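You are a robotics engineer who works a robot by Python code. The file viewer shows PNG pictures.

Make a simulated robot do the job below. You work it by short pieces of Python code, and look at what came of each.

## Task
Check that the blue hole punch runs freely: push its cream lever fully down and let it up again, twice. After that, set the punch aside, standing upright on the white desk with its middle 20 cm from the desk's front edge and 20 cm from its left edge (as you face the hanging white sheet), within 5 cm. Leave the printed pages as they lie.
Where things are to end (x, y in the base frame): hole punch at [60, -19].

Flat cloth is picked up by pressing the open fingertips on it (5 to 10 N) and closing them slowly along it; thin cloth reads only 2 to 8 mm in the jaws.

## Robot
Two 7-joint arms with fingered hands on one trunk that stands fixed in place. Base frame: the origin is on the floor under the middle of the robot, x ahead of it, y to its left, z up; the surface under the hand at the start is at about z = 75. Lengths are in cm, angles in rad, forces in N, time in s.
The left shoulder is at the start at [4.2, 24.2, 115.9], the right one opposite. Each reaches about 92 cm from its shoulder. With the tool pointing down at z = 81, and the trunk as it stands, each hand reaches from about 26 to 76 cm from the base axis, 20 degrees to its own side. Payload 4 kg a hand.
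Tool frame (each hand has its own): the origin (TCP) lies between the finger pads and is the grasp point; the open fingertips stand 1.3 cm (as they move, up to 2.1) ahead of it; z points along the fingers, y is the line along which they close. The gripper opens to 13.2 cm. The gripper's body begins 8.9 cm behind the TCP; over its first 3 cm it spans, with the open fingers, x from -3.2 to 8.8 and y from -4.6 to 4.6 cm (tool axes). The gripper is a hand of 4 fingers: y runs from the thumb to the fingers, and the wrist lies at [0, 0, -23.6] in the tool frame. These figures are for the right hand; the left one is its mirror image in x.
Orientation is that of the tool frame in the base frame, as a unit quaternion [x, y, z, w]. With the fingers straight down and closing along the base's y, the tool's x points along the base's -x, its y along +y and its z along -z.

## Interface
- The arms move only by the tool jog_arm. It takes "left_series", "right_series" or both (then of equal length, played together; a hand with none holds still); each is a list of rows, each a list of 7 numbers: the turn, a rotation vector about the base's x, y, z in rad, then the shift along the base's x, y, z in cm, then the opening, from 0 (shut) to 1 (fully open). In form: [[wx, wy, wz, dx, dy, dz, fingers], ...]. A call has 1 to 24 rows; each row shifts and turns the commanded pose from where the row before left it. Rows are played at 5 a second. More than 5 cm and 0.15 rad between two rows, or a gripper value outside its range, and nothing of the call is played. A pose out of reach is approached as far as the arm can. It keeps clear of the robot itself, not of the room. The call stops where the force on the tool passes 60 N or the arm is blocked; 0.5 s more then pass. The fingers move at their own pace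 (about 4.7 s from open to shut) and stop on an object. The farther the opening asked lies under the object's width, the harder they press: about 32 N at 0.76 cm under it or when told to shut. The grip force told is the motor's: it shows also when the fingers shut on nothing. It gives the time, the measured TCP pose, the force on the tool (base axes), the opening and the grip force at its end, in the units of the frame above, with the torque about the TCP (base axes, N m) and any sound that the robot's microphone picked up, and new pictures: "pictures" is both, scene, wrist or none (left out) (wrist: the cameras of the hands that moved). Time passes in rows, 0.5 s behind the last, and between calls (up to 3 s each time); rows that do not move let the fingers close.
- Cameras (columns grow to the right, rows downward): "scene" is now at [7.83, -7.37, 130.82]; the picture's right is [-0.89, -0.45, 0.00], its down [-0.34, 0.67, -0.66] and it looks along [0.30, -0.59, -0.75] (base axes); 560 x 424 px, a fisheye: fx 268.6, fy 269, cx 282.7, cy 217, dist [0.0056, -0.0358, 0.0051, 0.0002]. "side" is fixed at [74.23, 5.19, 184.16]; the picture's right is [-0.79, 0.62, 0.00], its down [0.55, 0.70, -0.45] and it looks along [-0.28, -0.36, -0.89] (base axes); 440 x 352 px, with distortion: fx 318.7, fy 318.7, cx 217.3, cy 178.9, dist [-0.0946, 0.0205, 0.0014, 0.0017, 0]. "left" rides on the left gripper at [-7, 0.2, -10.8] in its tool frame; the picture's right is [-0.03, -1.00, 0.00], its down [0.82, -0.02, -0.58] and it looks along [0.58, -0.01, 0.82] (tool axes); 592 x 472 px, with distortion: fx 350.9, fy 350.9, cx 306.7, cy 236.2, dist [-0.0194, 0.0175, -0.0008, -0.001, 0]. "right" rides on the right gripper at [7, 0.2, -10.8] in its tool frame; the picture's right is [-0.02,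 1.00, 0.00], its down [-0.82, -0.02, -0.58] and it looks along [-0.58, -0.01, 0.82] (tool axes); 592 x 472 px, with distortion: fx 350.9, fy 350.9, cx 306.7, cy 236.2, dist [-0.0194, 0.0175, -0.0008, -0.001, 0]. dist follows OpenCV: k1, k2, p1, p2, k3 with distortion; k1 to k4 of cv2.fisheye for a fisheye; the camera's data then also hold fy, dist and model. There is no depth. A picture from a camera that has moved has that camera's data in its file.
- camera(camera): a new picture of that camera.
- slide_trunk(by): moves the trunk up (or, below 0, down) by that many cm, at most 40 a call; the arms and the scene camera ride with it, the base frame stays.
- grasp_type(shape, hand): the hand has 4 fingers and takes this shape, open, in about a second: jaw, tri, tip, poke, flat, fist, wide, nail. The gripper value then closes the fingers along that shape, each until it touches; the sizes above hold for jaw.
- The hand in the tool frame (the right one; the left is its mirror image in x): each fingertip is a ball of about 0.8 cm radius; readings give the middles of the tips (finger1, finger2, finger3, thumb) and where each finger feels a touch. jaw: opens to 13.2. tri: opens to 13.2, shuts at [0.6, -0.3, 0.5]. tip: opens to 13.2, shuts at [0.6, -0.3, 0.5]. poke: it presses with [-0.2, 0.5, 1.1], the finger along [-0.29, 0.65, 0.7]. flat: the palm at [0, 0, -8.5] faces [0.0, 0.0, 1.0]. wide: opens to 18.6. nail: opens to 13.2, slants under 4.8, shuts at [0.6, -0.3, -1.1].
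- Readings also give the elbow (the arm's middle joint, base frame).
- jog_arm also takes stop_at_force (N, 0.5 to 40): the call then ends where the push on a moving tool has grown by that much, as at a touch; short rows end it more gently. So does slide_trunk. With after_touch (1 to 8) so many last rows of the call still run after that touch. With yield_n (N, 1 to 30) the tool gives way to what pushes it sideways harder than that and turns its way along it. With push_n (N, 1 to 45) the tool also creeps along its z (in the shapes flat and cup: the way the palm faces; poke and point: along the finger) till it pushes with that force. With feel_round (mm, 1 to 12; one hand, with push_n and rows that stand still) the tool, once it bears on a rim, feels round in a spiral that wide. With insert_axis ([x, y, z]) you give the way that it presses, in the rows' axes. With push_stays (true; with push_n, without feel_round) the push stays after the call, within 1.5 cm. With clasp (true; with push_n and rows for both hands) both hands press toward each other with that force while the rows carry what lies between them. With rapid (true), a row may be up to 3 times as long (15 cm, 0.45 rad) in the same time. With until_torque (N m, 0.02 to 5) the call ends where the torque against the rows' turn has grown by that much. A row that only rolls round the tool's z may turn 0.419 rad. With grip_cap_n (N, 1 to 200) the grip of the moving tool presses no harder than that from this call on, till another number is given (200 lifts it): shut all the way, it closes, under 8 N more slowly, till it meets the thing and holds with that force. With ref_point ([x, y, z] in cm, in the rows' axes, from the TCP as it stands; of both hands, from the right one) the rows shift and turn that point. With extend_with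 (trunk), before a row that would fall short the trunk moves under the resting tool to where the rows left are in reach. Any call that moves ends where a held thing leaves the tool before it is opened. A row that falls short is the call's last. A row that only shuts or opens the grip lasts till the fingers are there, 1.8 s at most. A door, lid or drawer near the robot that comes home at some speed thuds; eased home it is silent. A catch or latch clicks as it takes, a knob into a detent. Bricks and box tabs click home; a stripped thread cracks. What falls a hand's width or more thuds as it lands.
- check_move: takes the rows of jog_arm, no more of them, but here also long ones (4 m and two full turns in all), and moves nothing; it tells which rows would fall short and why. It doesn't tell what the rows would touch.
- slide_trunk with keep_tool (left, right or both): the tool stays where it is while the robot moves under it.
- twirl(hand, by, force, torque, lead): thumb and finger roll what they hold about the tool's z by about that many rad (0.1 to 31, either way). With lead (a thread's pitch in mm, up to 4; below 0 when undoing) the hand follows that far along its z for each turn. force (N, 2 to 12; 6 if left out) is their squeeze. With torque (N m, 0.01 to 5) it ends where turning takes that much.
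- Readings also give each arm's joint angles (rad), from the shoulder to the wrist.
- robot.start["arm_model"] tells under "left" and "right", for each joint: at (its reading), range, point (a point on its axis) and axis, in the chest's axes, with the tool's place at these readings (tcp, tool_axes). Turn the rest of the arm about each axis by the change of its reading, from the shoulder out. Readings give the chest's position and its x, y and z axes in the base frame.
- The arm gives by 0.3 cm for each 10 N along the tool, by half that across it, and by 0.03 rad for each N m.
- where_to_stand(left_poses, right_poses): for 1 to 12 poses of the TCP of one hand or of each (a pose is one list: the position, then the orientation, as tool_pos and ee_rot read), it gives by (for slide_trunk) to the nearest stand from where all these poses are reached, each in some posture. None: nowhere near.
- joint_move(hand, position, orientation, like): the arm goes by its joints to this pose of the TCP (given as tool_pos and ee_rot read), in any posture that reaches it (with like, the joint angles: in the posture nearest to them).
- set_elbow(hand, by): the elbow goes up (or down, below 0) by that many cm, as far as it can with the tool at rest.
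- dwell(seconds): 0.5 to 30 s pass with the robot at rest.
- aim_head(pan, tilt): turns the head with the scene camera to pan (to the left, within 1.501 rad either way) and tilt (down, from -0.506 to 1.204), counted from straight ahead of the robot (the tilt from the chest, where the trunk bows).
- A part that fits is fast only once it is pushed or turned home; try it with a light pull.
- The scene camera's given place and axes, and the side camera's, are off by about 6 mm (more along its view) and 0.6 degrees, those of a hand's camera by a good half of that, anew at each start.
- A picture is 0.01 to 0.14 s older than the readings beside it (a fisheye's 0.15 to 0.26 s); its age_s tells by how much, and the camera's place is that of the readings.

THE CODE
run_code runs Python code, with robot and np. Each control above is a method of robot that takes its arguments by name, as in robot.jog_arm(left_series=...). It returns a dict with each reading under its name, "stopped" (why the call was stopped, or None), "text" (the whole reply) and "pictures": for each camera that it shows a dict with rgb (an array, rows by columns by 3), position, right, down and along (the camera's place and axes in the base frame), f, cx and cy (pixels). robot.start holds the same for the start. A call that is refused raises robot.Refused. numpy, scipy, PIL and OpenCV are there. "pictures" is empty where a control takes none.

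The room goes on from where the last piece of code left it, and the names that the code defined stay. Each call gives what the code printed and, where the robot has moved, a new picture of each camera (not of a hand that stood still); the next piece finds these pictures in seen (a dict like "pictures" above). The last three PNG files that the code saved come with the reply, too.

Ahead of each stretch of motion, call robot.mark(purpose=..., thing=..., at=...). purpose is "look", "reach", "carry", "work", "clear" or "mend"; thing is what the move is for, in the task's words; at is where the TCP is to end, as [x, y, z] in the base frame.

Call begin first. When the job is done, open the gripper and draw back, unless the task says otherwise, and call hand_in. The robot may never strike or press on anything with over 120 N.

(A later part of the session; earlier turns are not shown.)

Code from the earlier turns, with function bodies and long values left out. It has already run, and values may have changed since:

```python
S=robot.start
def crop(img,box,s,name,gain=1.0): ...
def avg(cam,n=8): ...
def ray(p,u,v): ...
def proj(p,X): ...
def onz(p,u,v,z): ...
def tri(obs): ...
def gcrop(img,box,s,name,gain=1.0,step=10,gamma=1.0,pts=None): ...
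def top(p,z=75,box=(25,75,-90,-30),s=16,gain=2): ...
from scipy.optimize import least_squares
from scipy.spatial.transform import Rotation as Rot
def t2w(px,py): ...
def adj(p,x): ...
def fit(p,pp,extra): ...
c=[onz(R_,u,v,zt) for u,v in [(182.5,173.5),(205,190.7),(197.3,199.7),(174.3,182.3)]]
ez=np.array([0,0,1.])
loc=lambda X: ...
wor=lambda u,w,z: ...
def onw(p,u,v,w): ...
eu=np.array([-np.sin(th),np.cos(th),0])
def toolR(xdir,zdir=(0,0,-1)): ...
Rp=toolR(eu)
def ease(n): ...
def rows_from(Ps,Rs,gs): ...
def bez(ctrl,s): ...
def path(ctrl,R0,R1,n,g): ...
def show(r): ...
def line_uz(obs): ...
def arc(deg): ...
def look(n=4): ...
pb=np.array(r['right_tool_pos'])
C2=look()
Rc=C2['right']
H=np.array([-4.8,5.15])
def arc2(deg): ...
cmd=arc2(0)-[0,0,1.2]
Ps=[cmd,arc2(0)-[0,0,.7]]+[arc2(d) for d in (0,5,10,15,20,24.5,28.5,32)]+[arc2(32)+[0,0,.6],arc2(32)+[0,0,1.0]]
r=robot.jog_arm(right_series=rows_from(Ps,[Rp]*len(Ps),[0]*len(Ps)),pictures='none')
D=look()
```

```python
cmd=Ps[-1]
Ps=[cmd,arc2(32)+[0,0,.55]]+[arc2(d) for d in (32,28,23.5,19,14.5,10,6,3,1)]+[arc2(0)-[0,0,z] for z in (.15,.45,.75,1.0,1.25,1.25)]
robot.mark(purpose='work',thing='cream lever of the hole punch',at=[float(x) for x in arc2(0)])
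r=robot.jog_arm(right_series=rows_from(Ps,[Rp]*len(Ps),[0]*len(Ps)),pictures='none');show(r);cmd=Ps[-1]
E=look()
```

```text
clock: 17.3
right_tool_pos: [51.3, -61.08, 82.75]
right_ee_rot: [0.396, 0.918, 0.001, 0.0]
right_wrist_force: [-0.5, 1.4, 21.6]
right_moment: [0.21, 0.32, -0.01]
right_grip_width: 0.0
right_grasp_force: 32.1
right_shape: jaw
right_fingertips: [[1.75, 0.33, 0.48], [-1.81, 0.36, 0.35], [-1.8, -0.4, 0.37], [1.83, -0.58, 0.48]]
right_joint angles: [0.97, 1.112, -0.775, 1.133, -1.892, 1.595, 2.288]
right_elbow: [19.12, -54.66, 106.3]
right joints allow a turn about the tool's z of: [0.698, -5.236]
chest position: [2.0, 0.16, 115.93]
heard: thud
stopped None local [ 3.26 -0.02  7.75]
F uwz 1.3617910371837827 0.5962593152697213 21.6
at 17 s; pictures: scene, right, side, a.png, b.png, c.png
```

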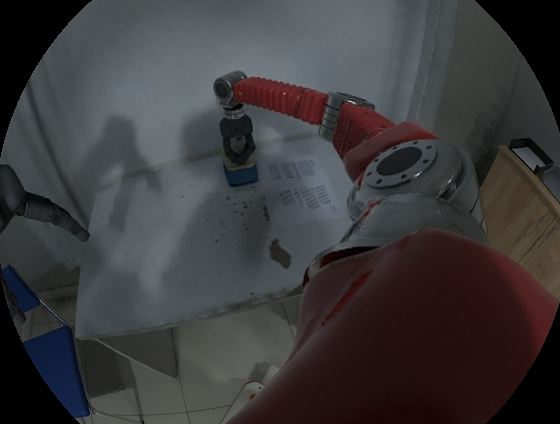

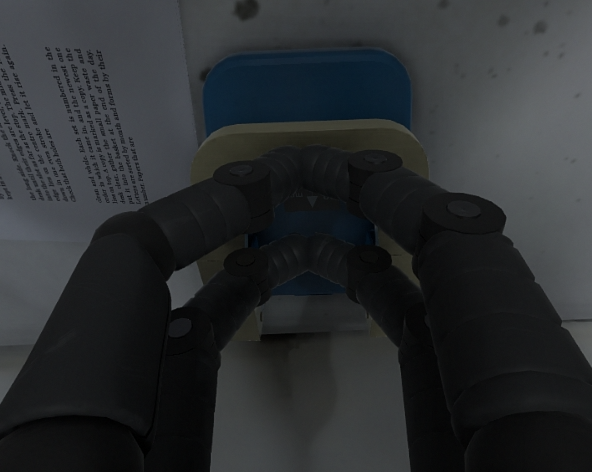

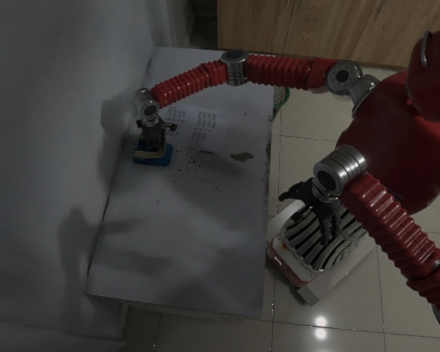

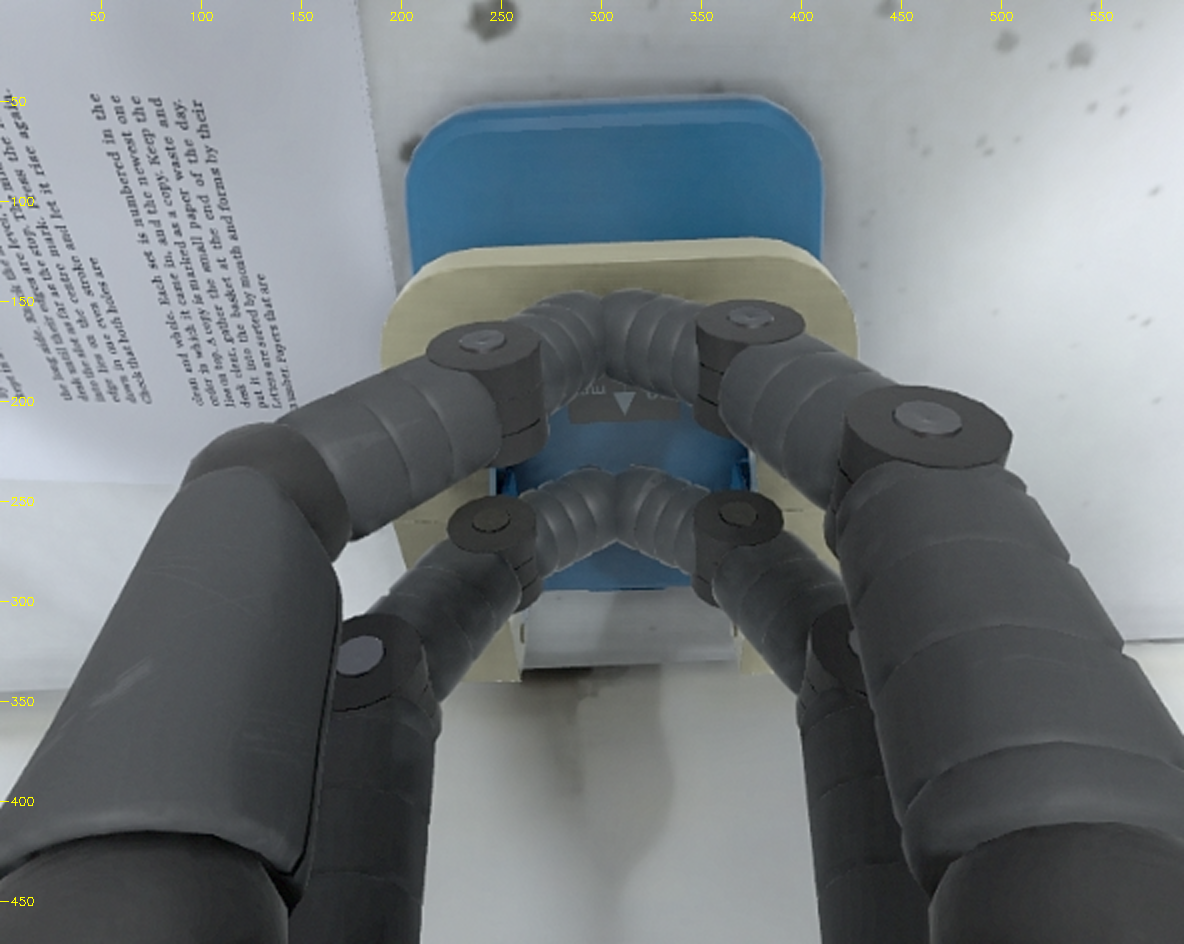

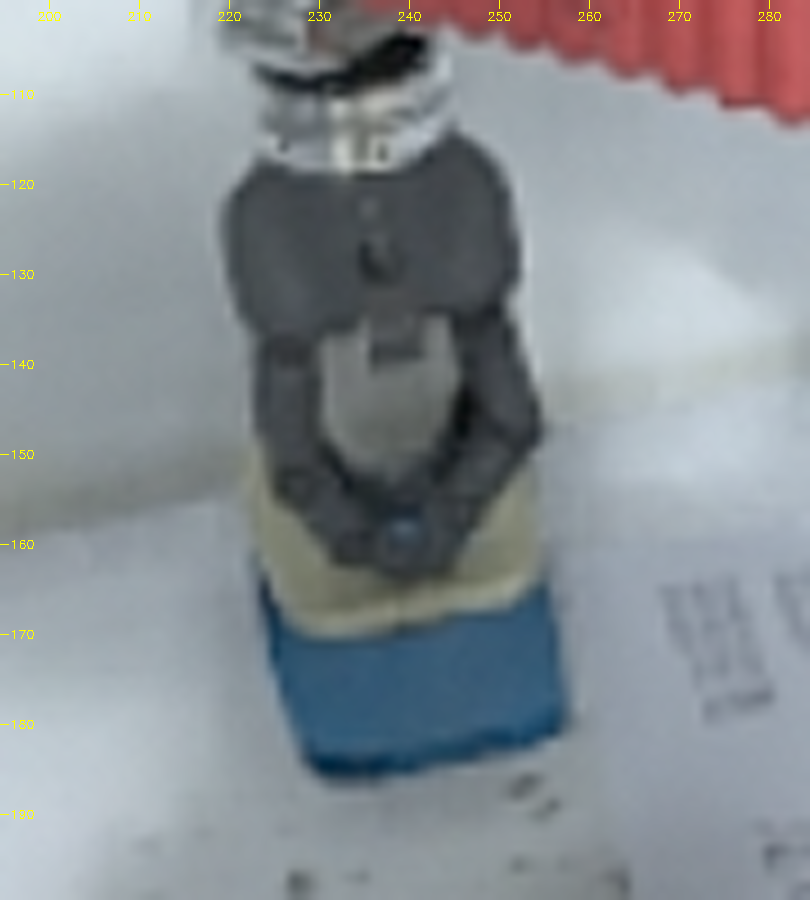

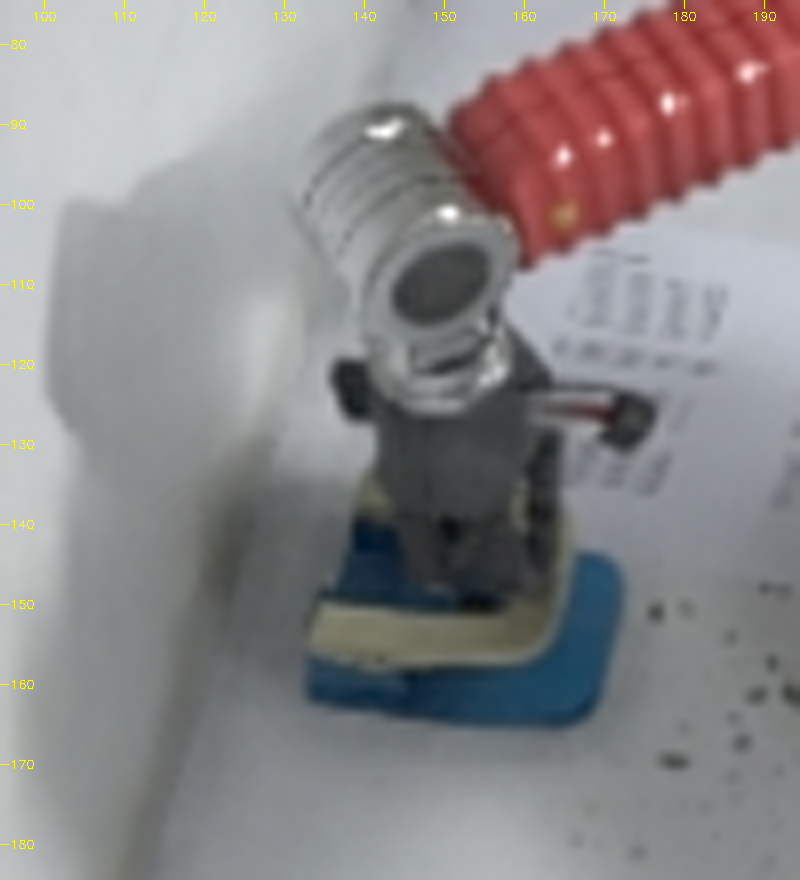

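```python
Ps=[cmd,arc2(0)-[0,0,.7]]+[arc2(d) for d in (0,5,10,15,20,24.5,28.5,32)]+[arc2(32)+[0,0,.7],arc2(32)+[0,0,1.3]]
robot.mark(purpose='work',thing='cream lever of the hole punch',at=[float(x) for x in Ps[-1]])
r=robot.jog_arm(right_series=rows_from(Ps,[Rp]*len(Ps),[0]*len(Ps)),pictures='none');show(r);cmd=Ps[-1]
if not r['stopped']:
    tgt=wor(-0.7,0.25,14.4)
    robot.mark(purpose='reach',thing='hole punch',at=[float(x) for x in wor(-0.7,0.25,7.2)])
    r=robot.jog_arm(right_series=path([cmd,(cmd+tgt)/2+[0,0,.5],tgt],Rp,Rp,16,1.0),pictures='none');show(r);cmd=tgt
Fp=look()
```

```text
clock: 20.0
right_tool_pos: [52.86, -62.6, 89.24]
right_ee_rot: [0.396, 0.918, -0.001, 0.0]
right_wrist_force: [0.0, -1.0, 0.2]
right_moment: [-0.01, -0.01, 0.0]
right_grip_width: 0.0
right_grasp_force: 26.8
right_shape: jaw
right_fingertips: [[1.75, 0.33, 0.48], [-1.81, 0.36, 0.35], [-1.8, -0.4, 0.37], [1.83, -0.58, 0.48]]
right_joint angles: [1.143, 1.086, -0.777, 1.047, -1.944, 1.733, 2.225]
right_elbow: [21.21, -54.26, 109.09]
right joints allow a turn about the tool's z of: [0.698, -5.236]
chest position: [2.09, -0.01, 115.98]
stopped None local [ 1.08  0.07 14.24]
F uwz -0.7277727576572105 -0.6858183529273761 0.2
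clock: 24.3
right_tool_pos: [54.0, -63.71, 89.37]
right_ee_rot: [0.396, 0.918, -0.001, 0.0]
right_wrist_force: [0.5, 0.0, -0.1]
right_moment: [0.0, -0.02, 0.02]
right_grip_width: 13.22
right_grasp_force: 0.1
right_shape: jaw
right_fingertips: [[1.82, 7.39, 0.63], [-1.81, 7.26, 0.54], [-1.78, -7.3, 0.64], [1.88, -7.39, 0.52]]
right_joint angles: [1.206, 1.037, -0.794, 0.929, -1.986, 1.731, 2.157]
right_elbow: [22.73, -53.3, 109.16]
right joints allow a turn about the tool's z of: [0.873, -5.061]
chest position: [2.09, -0.0, 115.98]
stopped None local [-0.51  0.14 14.37]
F uwz -0.34290917646368807 0.36388637882860525 -0.1
at 24 s; pictures: scene, right, side, a.png, b.png, c.png
```

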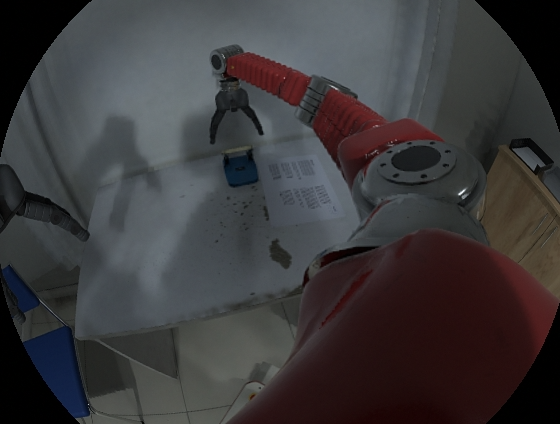

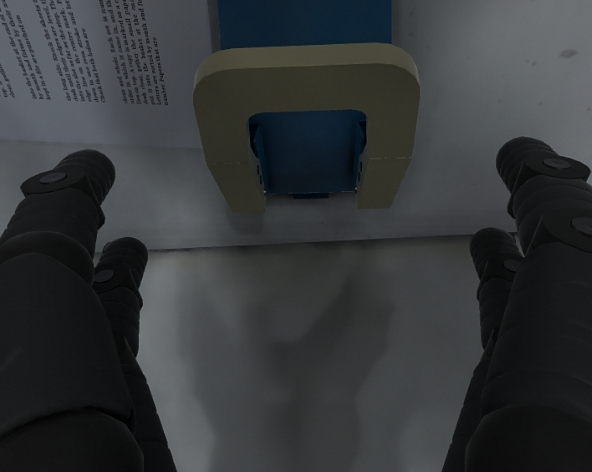

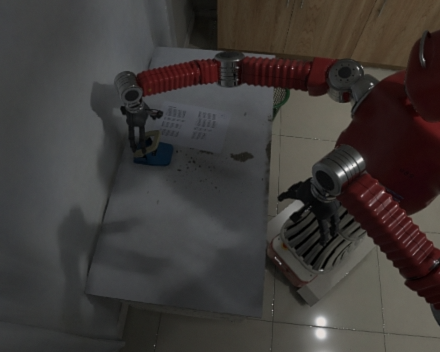

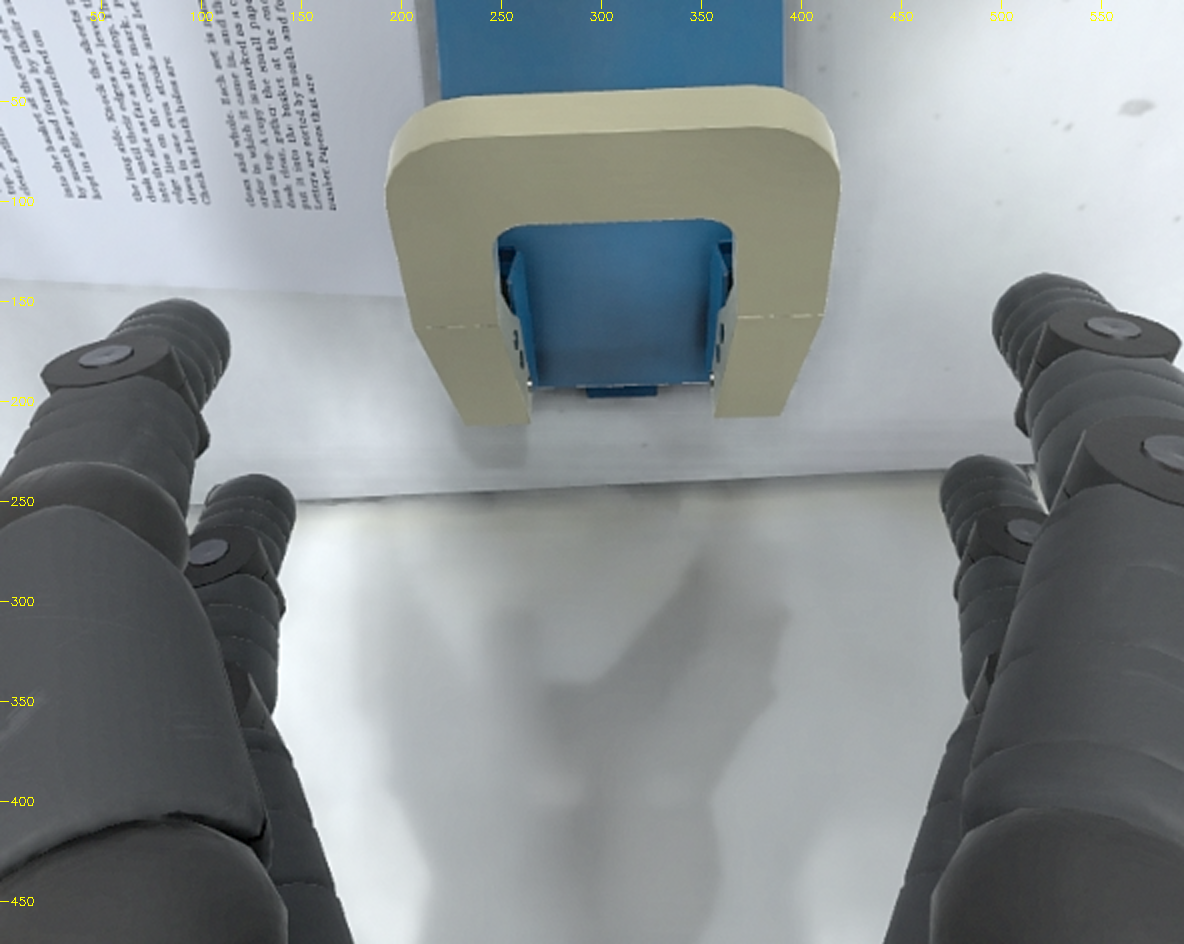

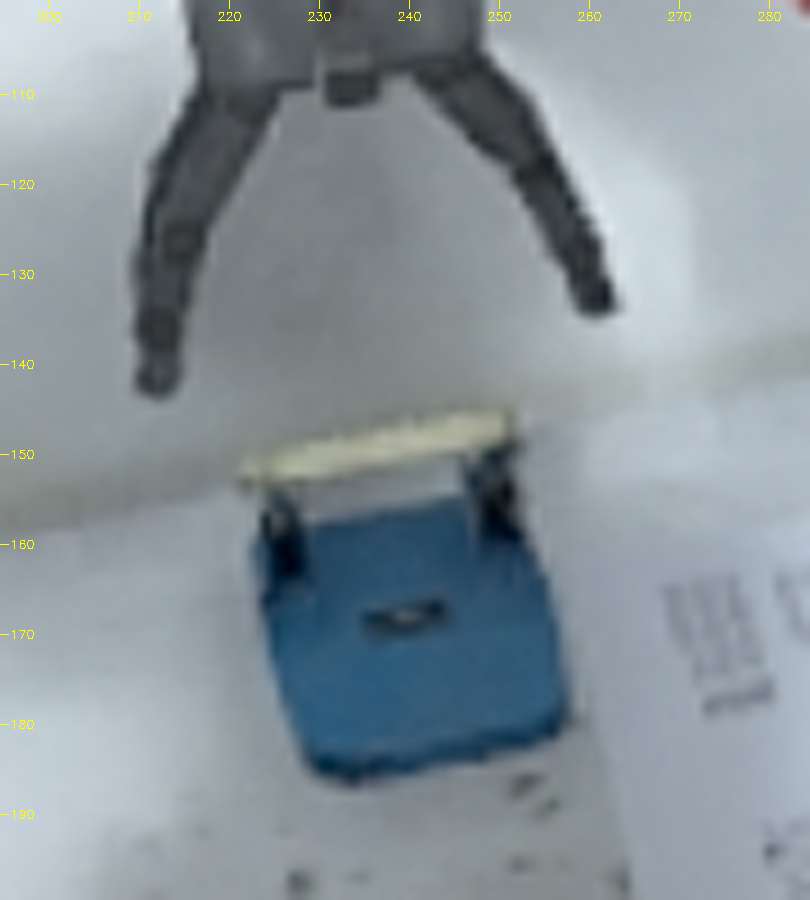

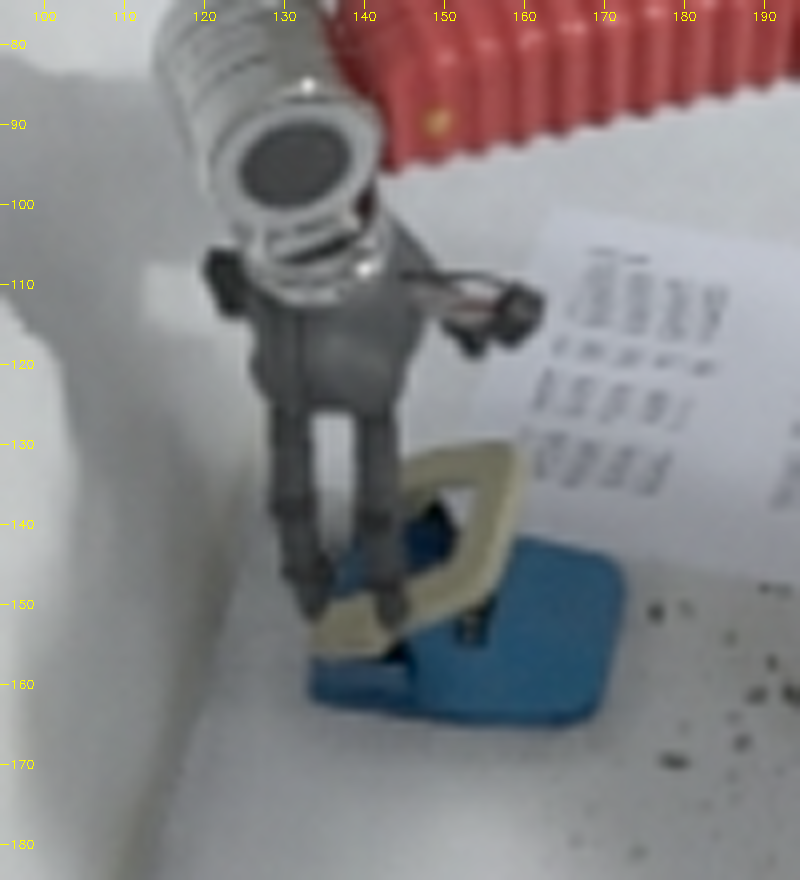

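```python
Rf=Fp['right']
def onplane(p,u,v,P,n):
    o,d=ray(p,u,v);return o+d*((P-o)@n)/(d@n)
a=np.radians(32.7);nl=-np.sin(a)*eu+np.cos(a)*ez;Pl=wor(-6.2+.8,0,5.87)
for n,uv in dict(backR=(232,212.5),backL=(390,207.5),kinkR=(206,163.5),kinkL=(411.5,157),frR=(192.5,95),frL=(419.5,88),front=(308,65.5),inner=(308,110)).items():
    print(n,loc(onplane(Rf,*uv,Pl,nl)))
print('base back',loc(onz(Rf,310,192,76.6)))
tcp=np.array(r['right_tool_pos'])
for n,uv,x in [('dist',(53,177),2.8),('dist',(556,163),2.8),('mid',(585,225),2.9),('rear dist',(105,275),-.85),('rear dist',(513,265),-.85)]:
    print(n,loc(onplane(Rf,*uv,tcp+eu*x,eu))-loc(tcp))
```

```text
backR [-5.26 -4.81  5.96]
backL [-5.01  5.32  6.12]
kinkR [-0.53 -4.87  9.  ]
kinkL [-0.37  5.28  9.1 ]
frR [ 3.31 -4.06 11.46]
frL [ 3.37  4.45 11.5 ]
front [ 4.33  0.33 12.12]
inner [ 2.51  0.28 10.95]
base back [-6.23  0.23  1.6 ]
dist [ 2.8  -7.13  1.86]
dist [2.8  7.22 1.61]
mid [2.9  5.89 4.91]
rear dist [-0.85 -6.91  1.96]
rear dist [-0.85  7.07  1.78]
at 24 s; pictures: none, as the robot has not moved
```

```python
p=np.array(r['right_tool_pos']);gp=wor(-1.0,0.22,7.6)
robot.mark(purpose='reach',thing='hole punch',at=[float(x) for x in gp])
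rows=path([p,gp],Rp,Rp,9,[1,1,1,1,1,.97,.94,.91,.88])+[[0,0,0,0,0,0,0.55]]+[[0,0,0,0,0,0,0.55]]
r=robot.jog_arm(right_series=rows,grip_cap_n=28,pictures='none');show(r)
Gp=look()
```

```text
clock: 28.0
right_tool_pos: [54.42, -64.13, 82.66]
right_ee_rot: [0.396, 0.918, -0.004, 0.003]
right_wrist_force: [0.5, -0.3, -0.6]
right_mean force: [0.26, -0.21, -0.3]
right_moment: [-0.26, -0.17, -0.01]
right_grip_width: 9.01
right_grasp_force: 28.0
right_shape: jaw
right_fingertips: [[1.76, 4.0, 0.38], [-1.81, 5.54, 0.73], [-1.88, -5.53, 0.69], [1.9, -4.92, 0.48]]
right_touch: [[1.57, 4.91, -1.32], [-1.81, 5.13, 0.68], [-1.85, -4.98, 0.71], [1.68, -4.85, -1.28]]
right_joint angles: [1.115, 0.991, -0.808, 0.843, -1.988, 1.588, 2.122]
right_elbow: [23.72, -52.54, 106.98]
right joints allow a turn about the tool's z of: [0.873, -5.061]
chest position: [2.1, -0.01, 115.98]
stopped None local [-1.1   0.16  7.66]
F uwz -0.5612410037608512 0.15814087295039242 -0.6
at 28 s; pictures: scene, right, side, a.png, b.png, c.png
```

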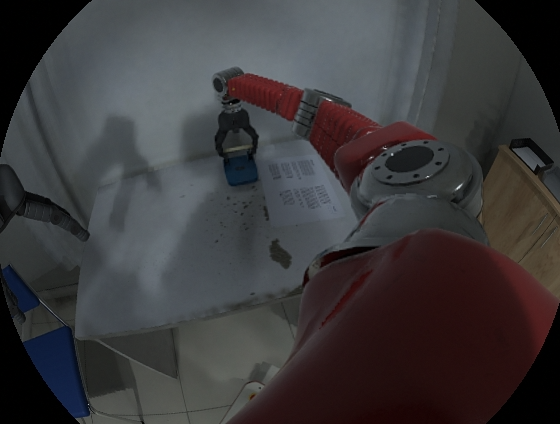

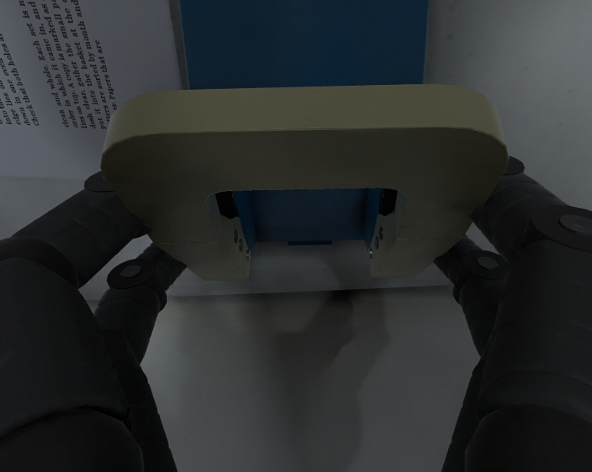

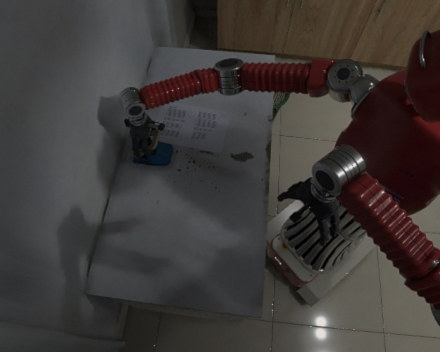

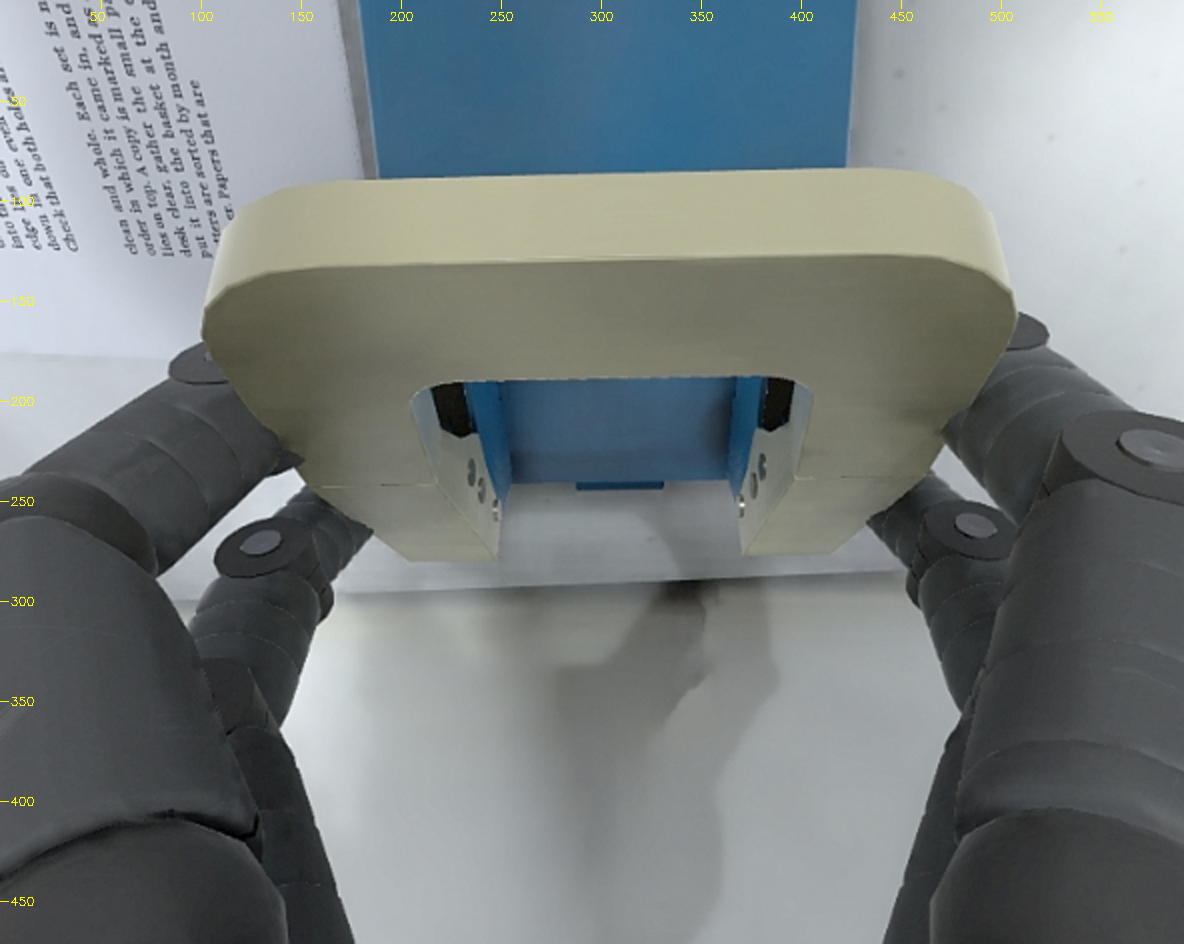

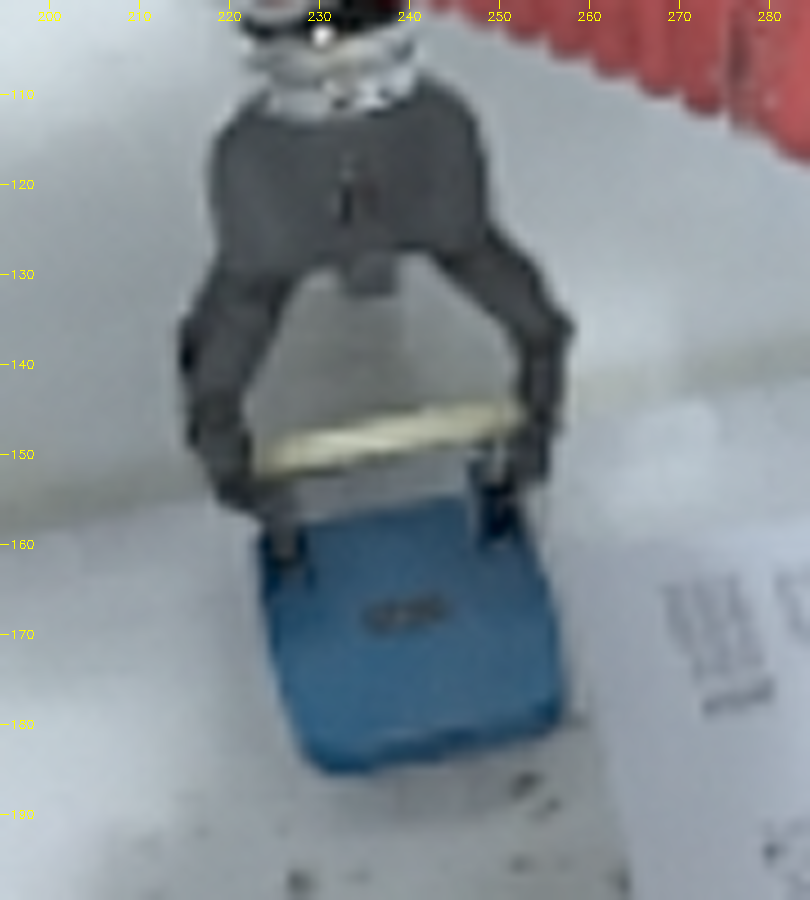

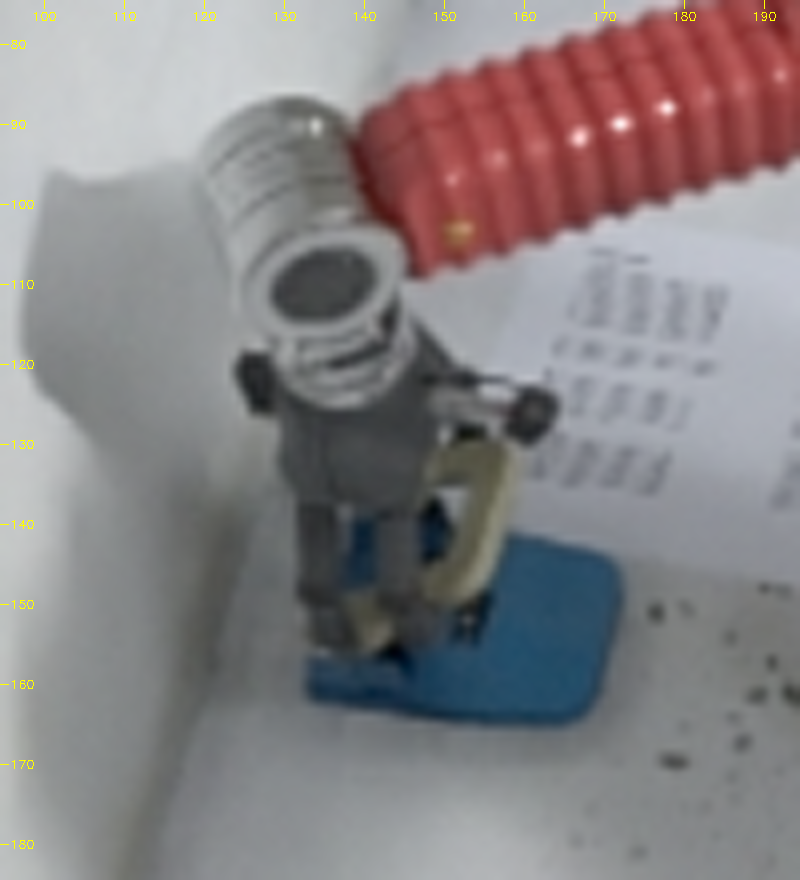

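```python
am=S['arm_model']['right'];Cp=np.array(r['chest position']);Ca=np.array(r['chest axes']).T
def fk(q):
    Rm=np.eye(3);t=np.zeros(3);el=None
    for i in range(7):
        a=np.array(am['axis'][i]);a/=np.linalg.norm(a);pt=np.array(am['point'][i])
        if i==3: el=Rm@pt+t
        Ri=Rot.from_rotvec(a*(q[i]-am['at'][i])).as_matrix()
        t=t+Rm@(pt-Ri@pt);Rm=Rm@Ri
    return Cp+Ca@(Rm@np.array(am['tcp'])+t),Ca@Rm@np.array(am['tool_axes']).T,Cp+Ca@el
q0=np.array(r['right_joint angles']);print(fk(q0))
pg=np.array(r['right_tool_pos'])
for yaw in (0,.2,.4):
    Rg=Rot.from_rotvec([0,0,yaw])*Rp
    T=np.array([59.7,-19.1,pg[2]])-1.5*Rg.as_matrix()[:,0]
    q=q0.copy()
    for s in np.linspace(0,1,12)[1:]:
        Ts=pg*(1-s)+T*s;Rs=Rot.from_rotvec([0,0,yaw*s])*Rp;qq=q.copy()
        def f(x):
            P,M,e=fk(x);return np.r_[P-Ts,30*(Rot.from_matrix(M)*Rs.inv()).as_rotvec(),.3*(x-qq)]
        q=least_squares(f,q).x
    print(yaw,q,fk(q)[2],T)
    rows=path([pg,pg+[0,0,9],T+[0,0,9],T+[0,0,1]],Rp,Rg,24,.55)
    print(robot.check_move(right_series=rows)['text'])
```

```text
(array([ 54.2 , -64.07,  82.79]), array([[-0.69,  0.73,  0.  ],
       [ 0.73,  0.69, -0.01],
       [-0.01, -0.  , -1.  ]]), array([ 23.32, -52.6 , 106.89]))
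0 [ 1.14  0.46 -0.95  1.31 -2.12  1.78  3.03] [ 33.41 -37.58 101.24] [ 60.73 -20.19  82.66]
every row is in reach
right fingertips at the last pose, as now bent (base frame): [[62.4, -16.1, 83.2], [66.1, -17.6, 82.9], [58.0, -25.2, 83.0], [55.9, -22.1, 83.2]]
0.2 [ 1.15  0.45 -0.97  1.3  -2.11  1.76  2.84] [ 33.62 -37.47 101.57] [ 60.93 -19.97  82.66]
every row is in reach
right fingertips at the last pose, as now bent (base frame): [[61.8, -15.6, 83.2], [65.7, -16.4, 82.9], [59.3, -25.4, 83.0], [56.6, -22.8, 83.2]]
0.4 [ 1.16  0.45 -0.99  1.29 -2.1   1.75  2.64] [ 33.81 -37.37 101.88] [ 61.07 -19.7   82.66]
every row is in reach
right fingertips at the last pose, as now bent (base frame): [[61.1, -15.3, 83.2], [65.0, -15.2, 82.9], [60.5, -25.4, 83.0], [57.4, -23.3, 83.2]]
at 28 s; pictures: scene, side
```

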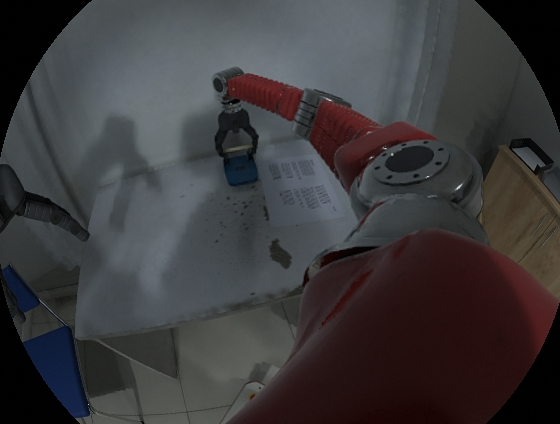

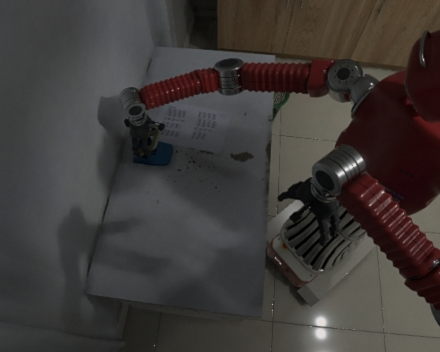

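```python
Rg=Rot.from_rotvec([0,0,.3])*Rp
T=np.array([59.7,-19.1,pg[2]])-1.5*Rg.as_matrix()[:,0]
robot.mark(purpose='carry',thing='hole punch',at=[float(x) for x in T])
up=pg+[0,1.0,4.5]
r=robot.jog_arm(right_series=path([pg,pg+[0,0,3],up],Rp,Rp,7,.55),pictures='none');show(r)
Hh=look()
```

```text
clock: 29.8
right_tool_pos: [54.51, -63.15, 87.18]
right_ee_rot: [0.397, 0.918, -0.002, 0.001]
right_wrist_force: [-0.6, 0.0, -4.6]
right_moment: [-0.05, -0.01, 0.02]
right_grip_width: 9.0
right_grasp_force: 27.9
right_shape: jaw
right_fingertips: [[1.76, 4.0, 0.38], [-1.81, 5.54, 0.73], [-1.88, -5.53, 0.69], [1.89, -4.78, 0.52]]
right_touch: [[1.69, 4.88, -1.29], [-1.83, 5.03, 0.66], [-1.83, -5.01, 0.72], [1.74, -4.72, -1.26]]
right_joint angles: [1.169, 1.021, -0.801, 0.929, -1.981, 1.688, 2.173]
right_elbow: [22.94, -53.2, 108.51]
right joints allow a turn about the tool's z of: [0.873, -5.061]
chest position: [2.13, -0.03, 115.98]
stopped None local [-0.45  0.89 12.18]
F uwz 0.41149101175642566 -0.43666365459432627 -4.6
at 30 s; pictures: scene, right, side, a.png, b.png, c.png
```

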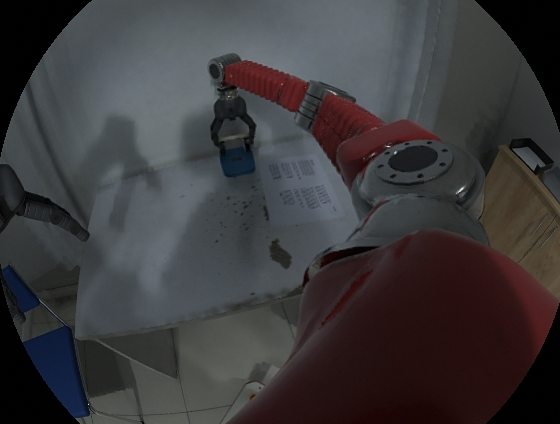

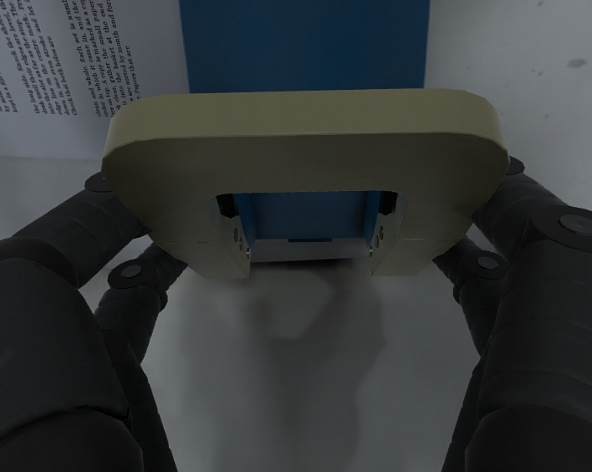

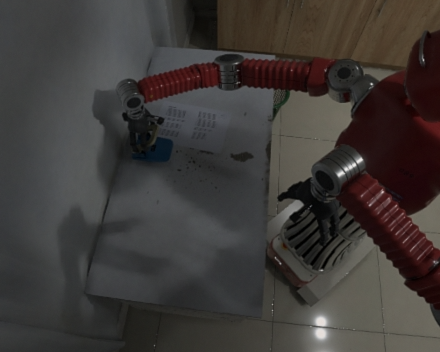

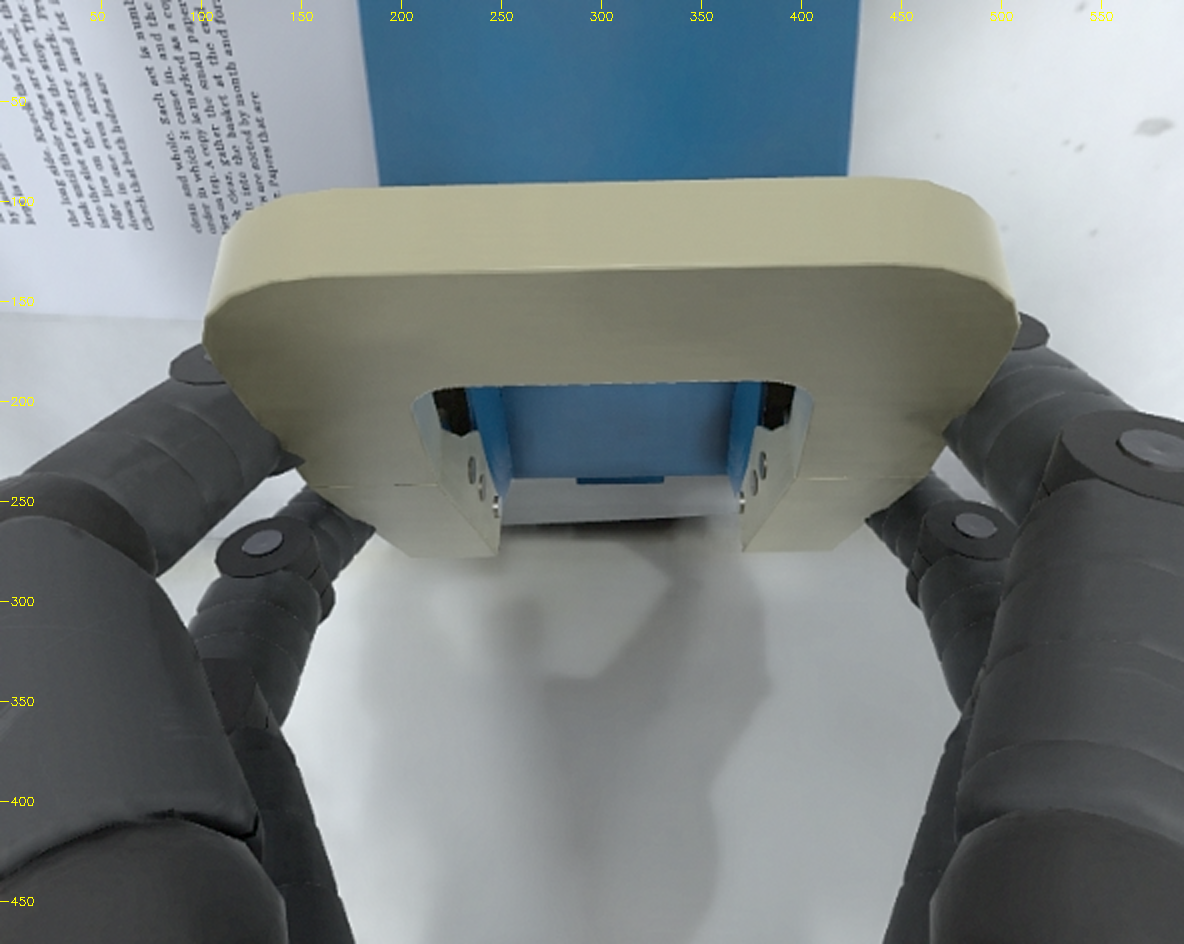

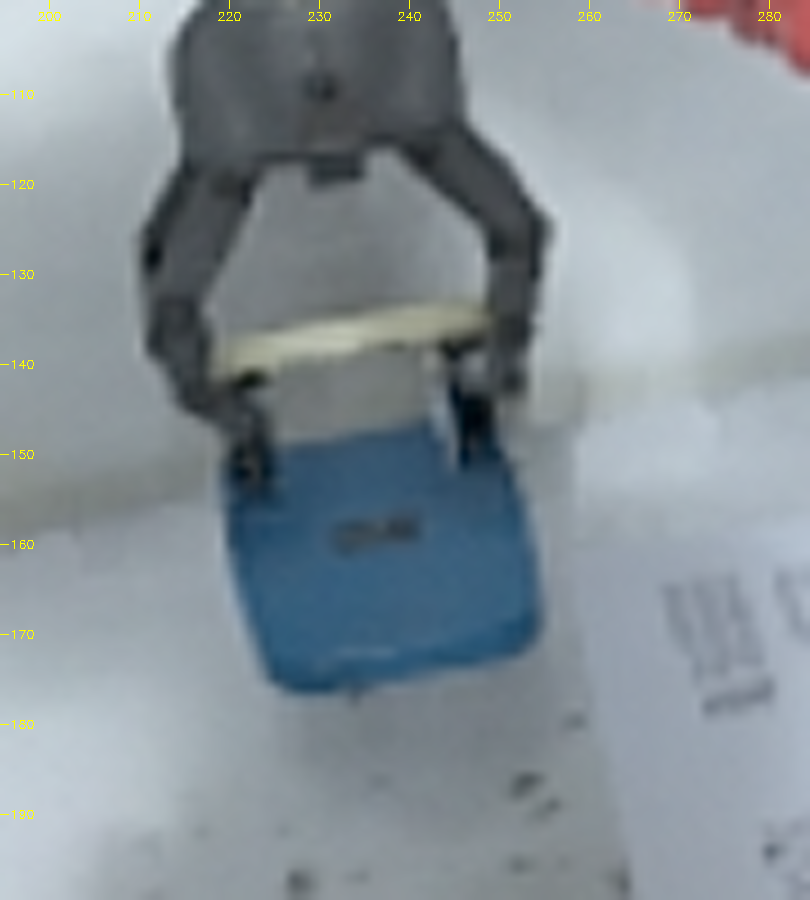

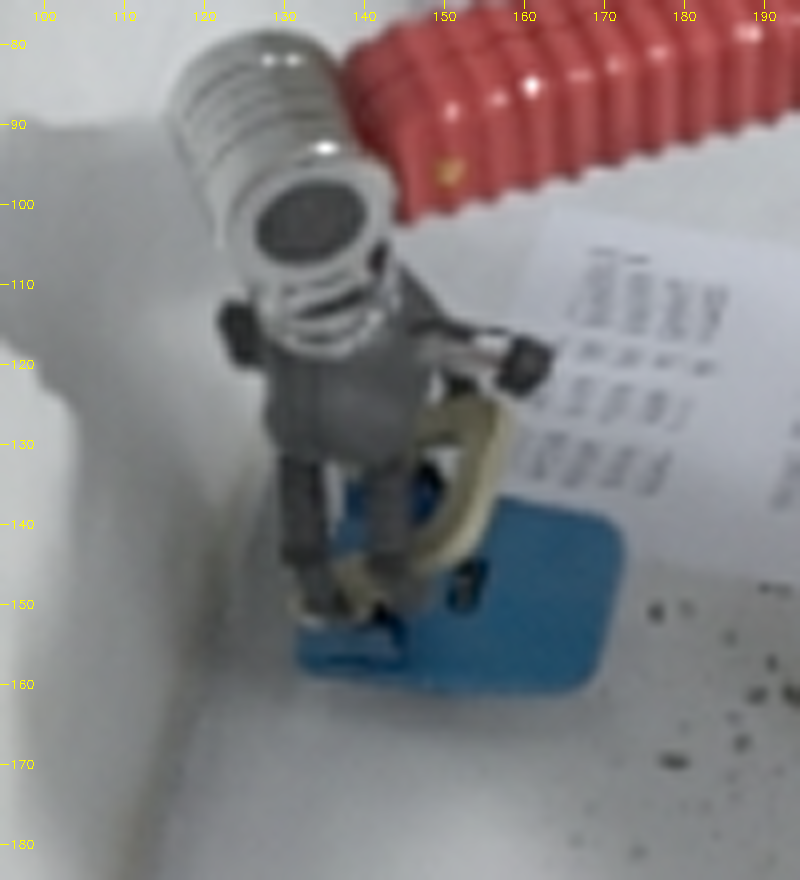

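```python
robot.mark(purpose='carry',thing='hole punch',at=[float(x) for x in T])
r=robot.jog_arm(right_series=path([up,up+[1.5,13,2],T+[0,-2,6.5],T+[0,0,1.3]],Rp,Rg,22,.55),pictures='none');show(r)
if not r['stopped']:
    r=robot.jog_arm(right_series=[[0,0,0,0,0,-d,.55] for d in (.4,.35,.3,.25,.2,.2,.2)],stop_at_force=6,pictures='none');show(r)
I={c:avg(c,3) for c in ['right','scene','side']}
gcrop(I['scene']['rgb'],(70,170,210,320),6,'b.png',1.8,gamma=.7)
gcrop(I['side']['rgb'],(150,170,290,320),6,'c.png',2,gamma=.7)
```

```text
clock: 34.6
right_tool_pos: [60.99, -19.76, 83.99]
right_ee_rot: [0.255, 0.967, -0.001, 0.0]
right_wrist_force: [-0.7, -0.9, -3.8]
right_moment: [0.01, -0.03, -0.01]
right_grip_width: 9.0
right_grasp_force: 27.8
right_shape: jaw
right_fingertips: [[1.85, 4.1, 0.48], [-1.81, 5.54, 0.73], [-1.88, -5.53, 0.69], [1.89, -4.78, 0.52]]
right_touch: [[1.67, 4.83, -1.26], [-1.81, 5.08, 0.67], [-1.81, -5.06, 0.65], [1.67, -4.73, -1.31]]
right_joint angles: [1.176, 0.464, -0.983, 1.323, -2.084, 1.784, 2.763]
right_elbow: [33.66, -37.74, 102.33]
right joints allow a turn about the tool's z of: [0.349, -5.76]
chest position: [2.14, -0.01, 115.98]
stopped None local [26.68 35.37  8.99]
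F uwz -0.1749226348423262 -1.126677447994686 -3.8
clock: 36.6
right_tool_pos: [61.04, -19.75, 82.58]
right_ee_rot: [0.256, 0.967, -0.003, 0.005]
right_wrist_force: [0.3, 0.0, -2.2]
right_moment: [-0.09, -0.14, 0.03]
right_grip_width: 8.95
right_grasp_force: 27.6
right_shape: jaw
right_fingertips: [[1.85, 4.1, 0.48], [-1.81, 5.54, 0.73], [-1.86, -5.36, 0.66], [1.71, -4.81, 0.45]]
right_touch: [[1.74, 4.94, -1.32], [-1.83, 5.18, 0.69], [-1.81, -5.02, 0.69], [1.71, -4.75, -1.17]]
right_joint angles: [1.159, 0.464, -0.995, 1.318, -2.103, 1.756, 2.761]
right_elbow: [33.75, -37.61, 101.91]
right joints allow a turn about the tool's z of: [0.524, -5.76]
chest position: [2.11, -0.0, 115.98]
stopped in row 7 (right hand): the force on the tool changed by as much as was asked; the commanded pose now lies on the row's line, as far along as the tool got
stopped stopped in row 7 (right hand): the force on the tool changed by as much as was asked; the commanded pose now lies on the row's line, as far along as the tool got local [26.66 35.41  7.58]
F uwz -0.20574550587821283 0.21833182729716313 -2.2
at 37 s; pictures: scene, right, side, b.png, c.png
```

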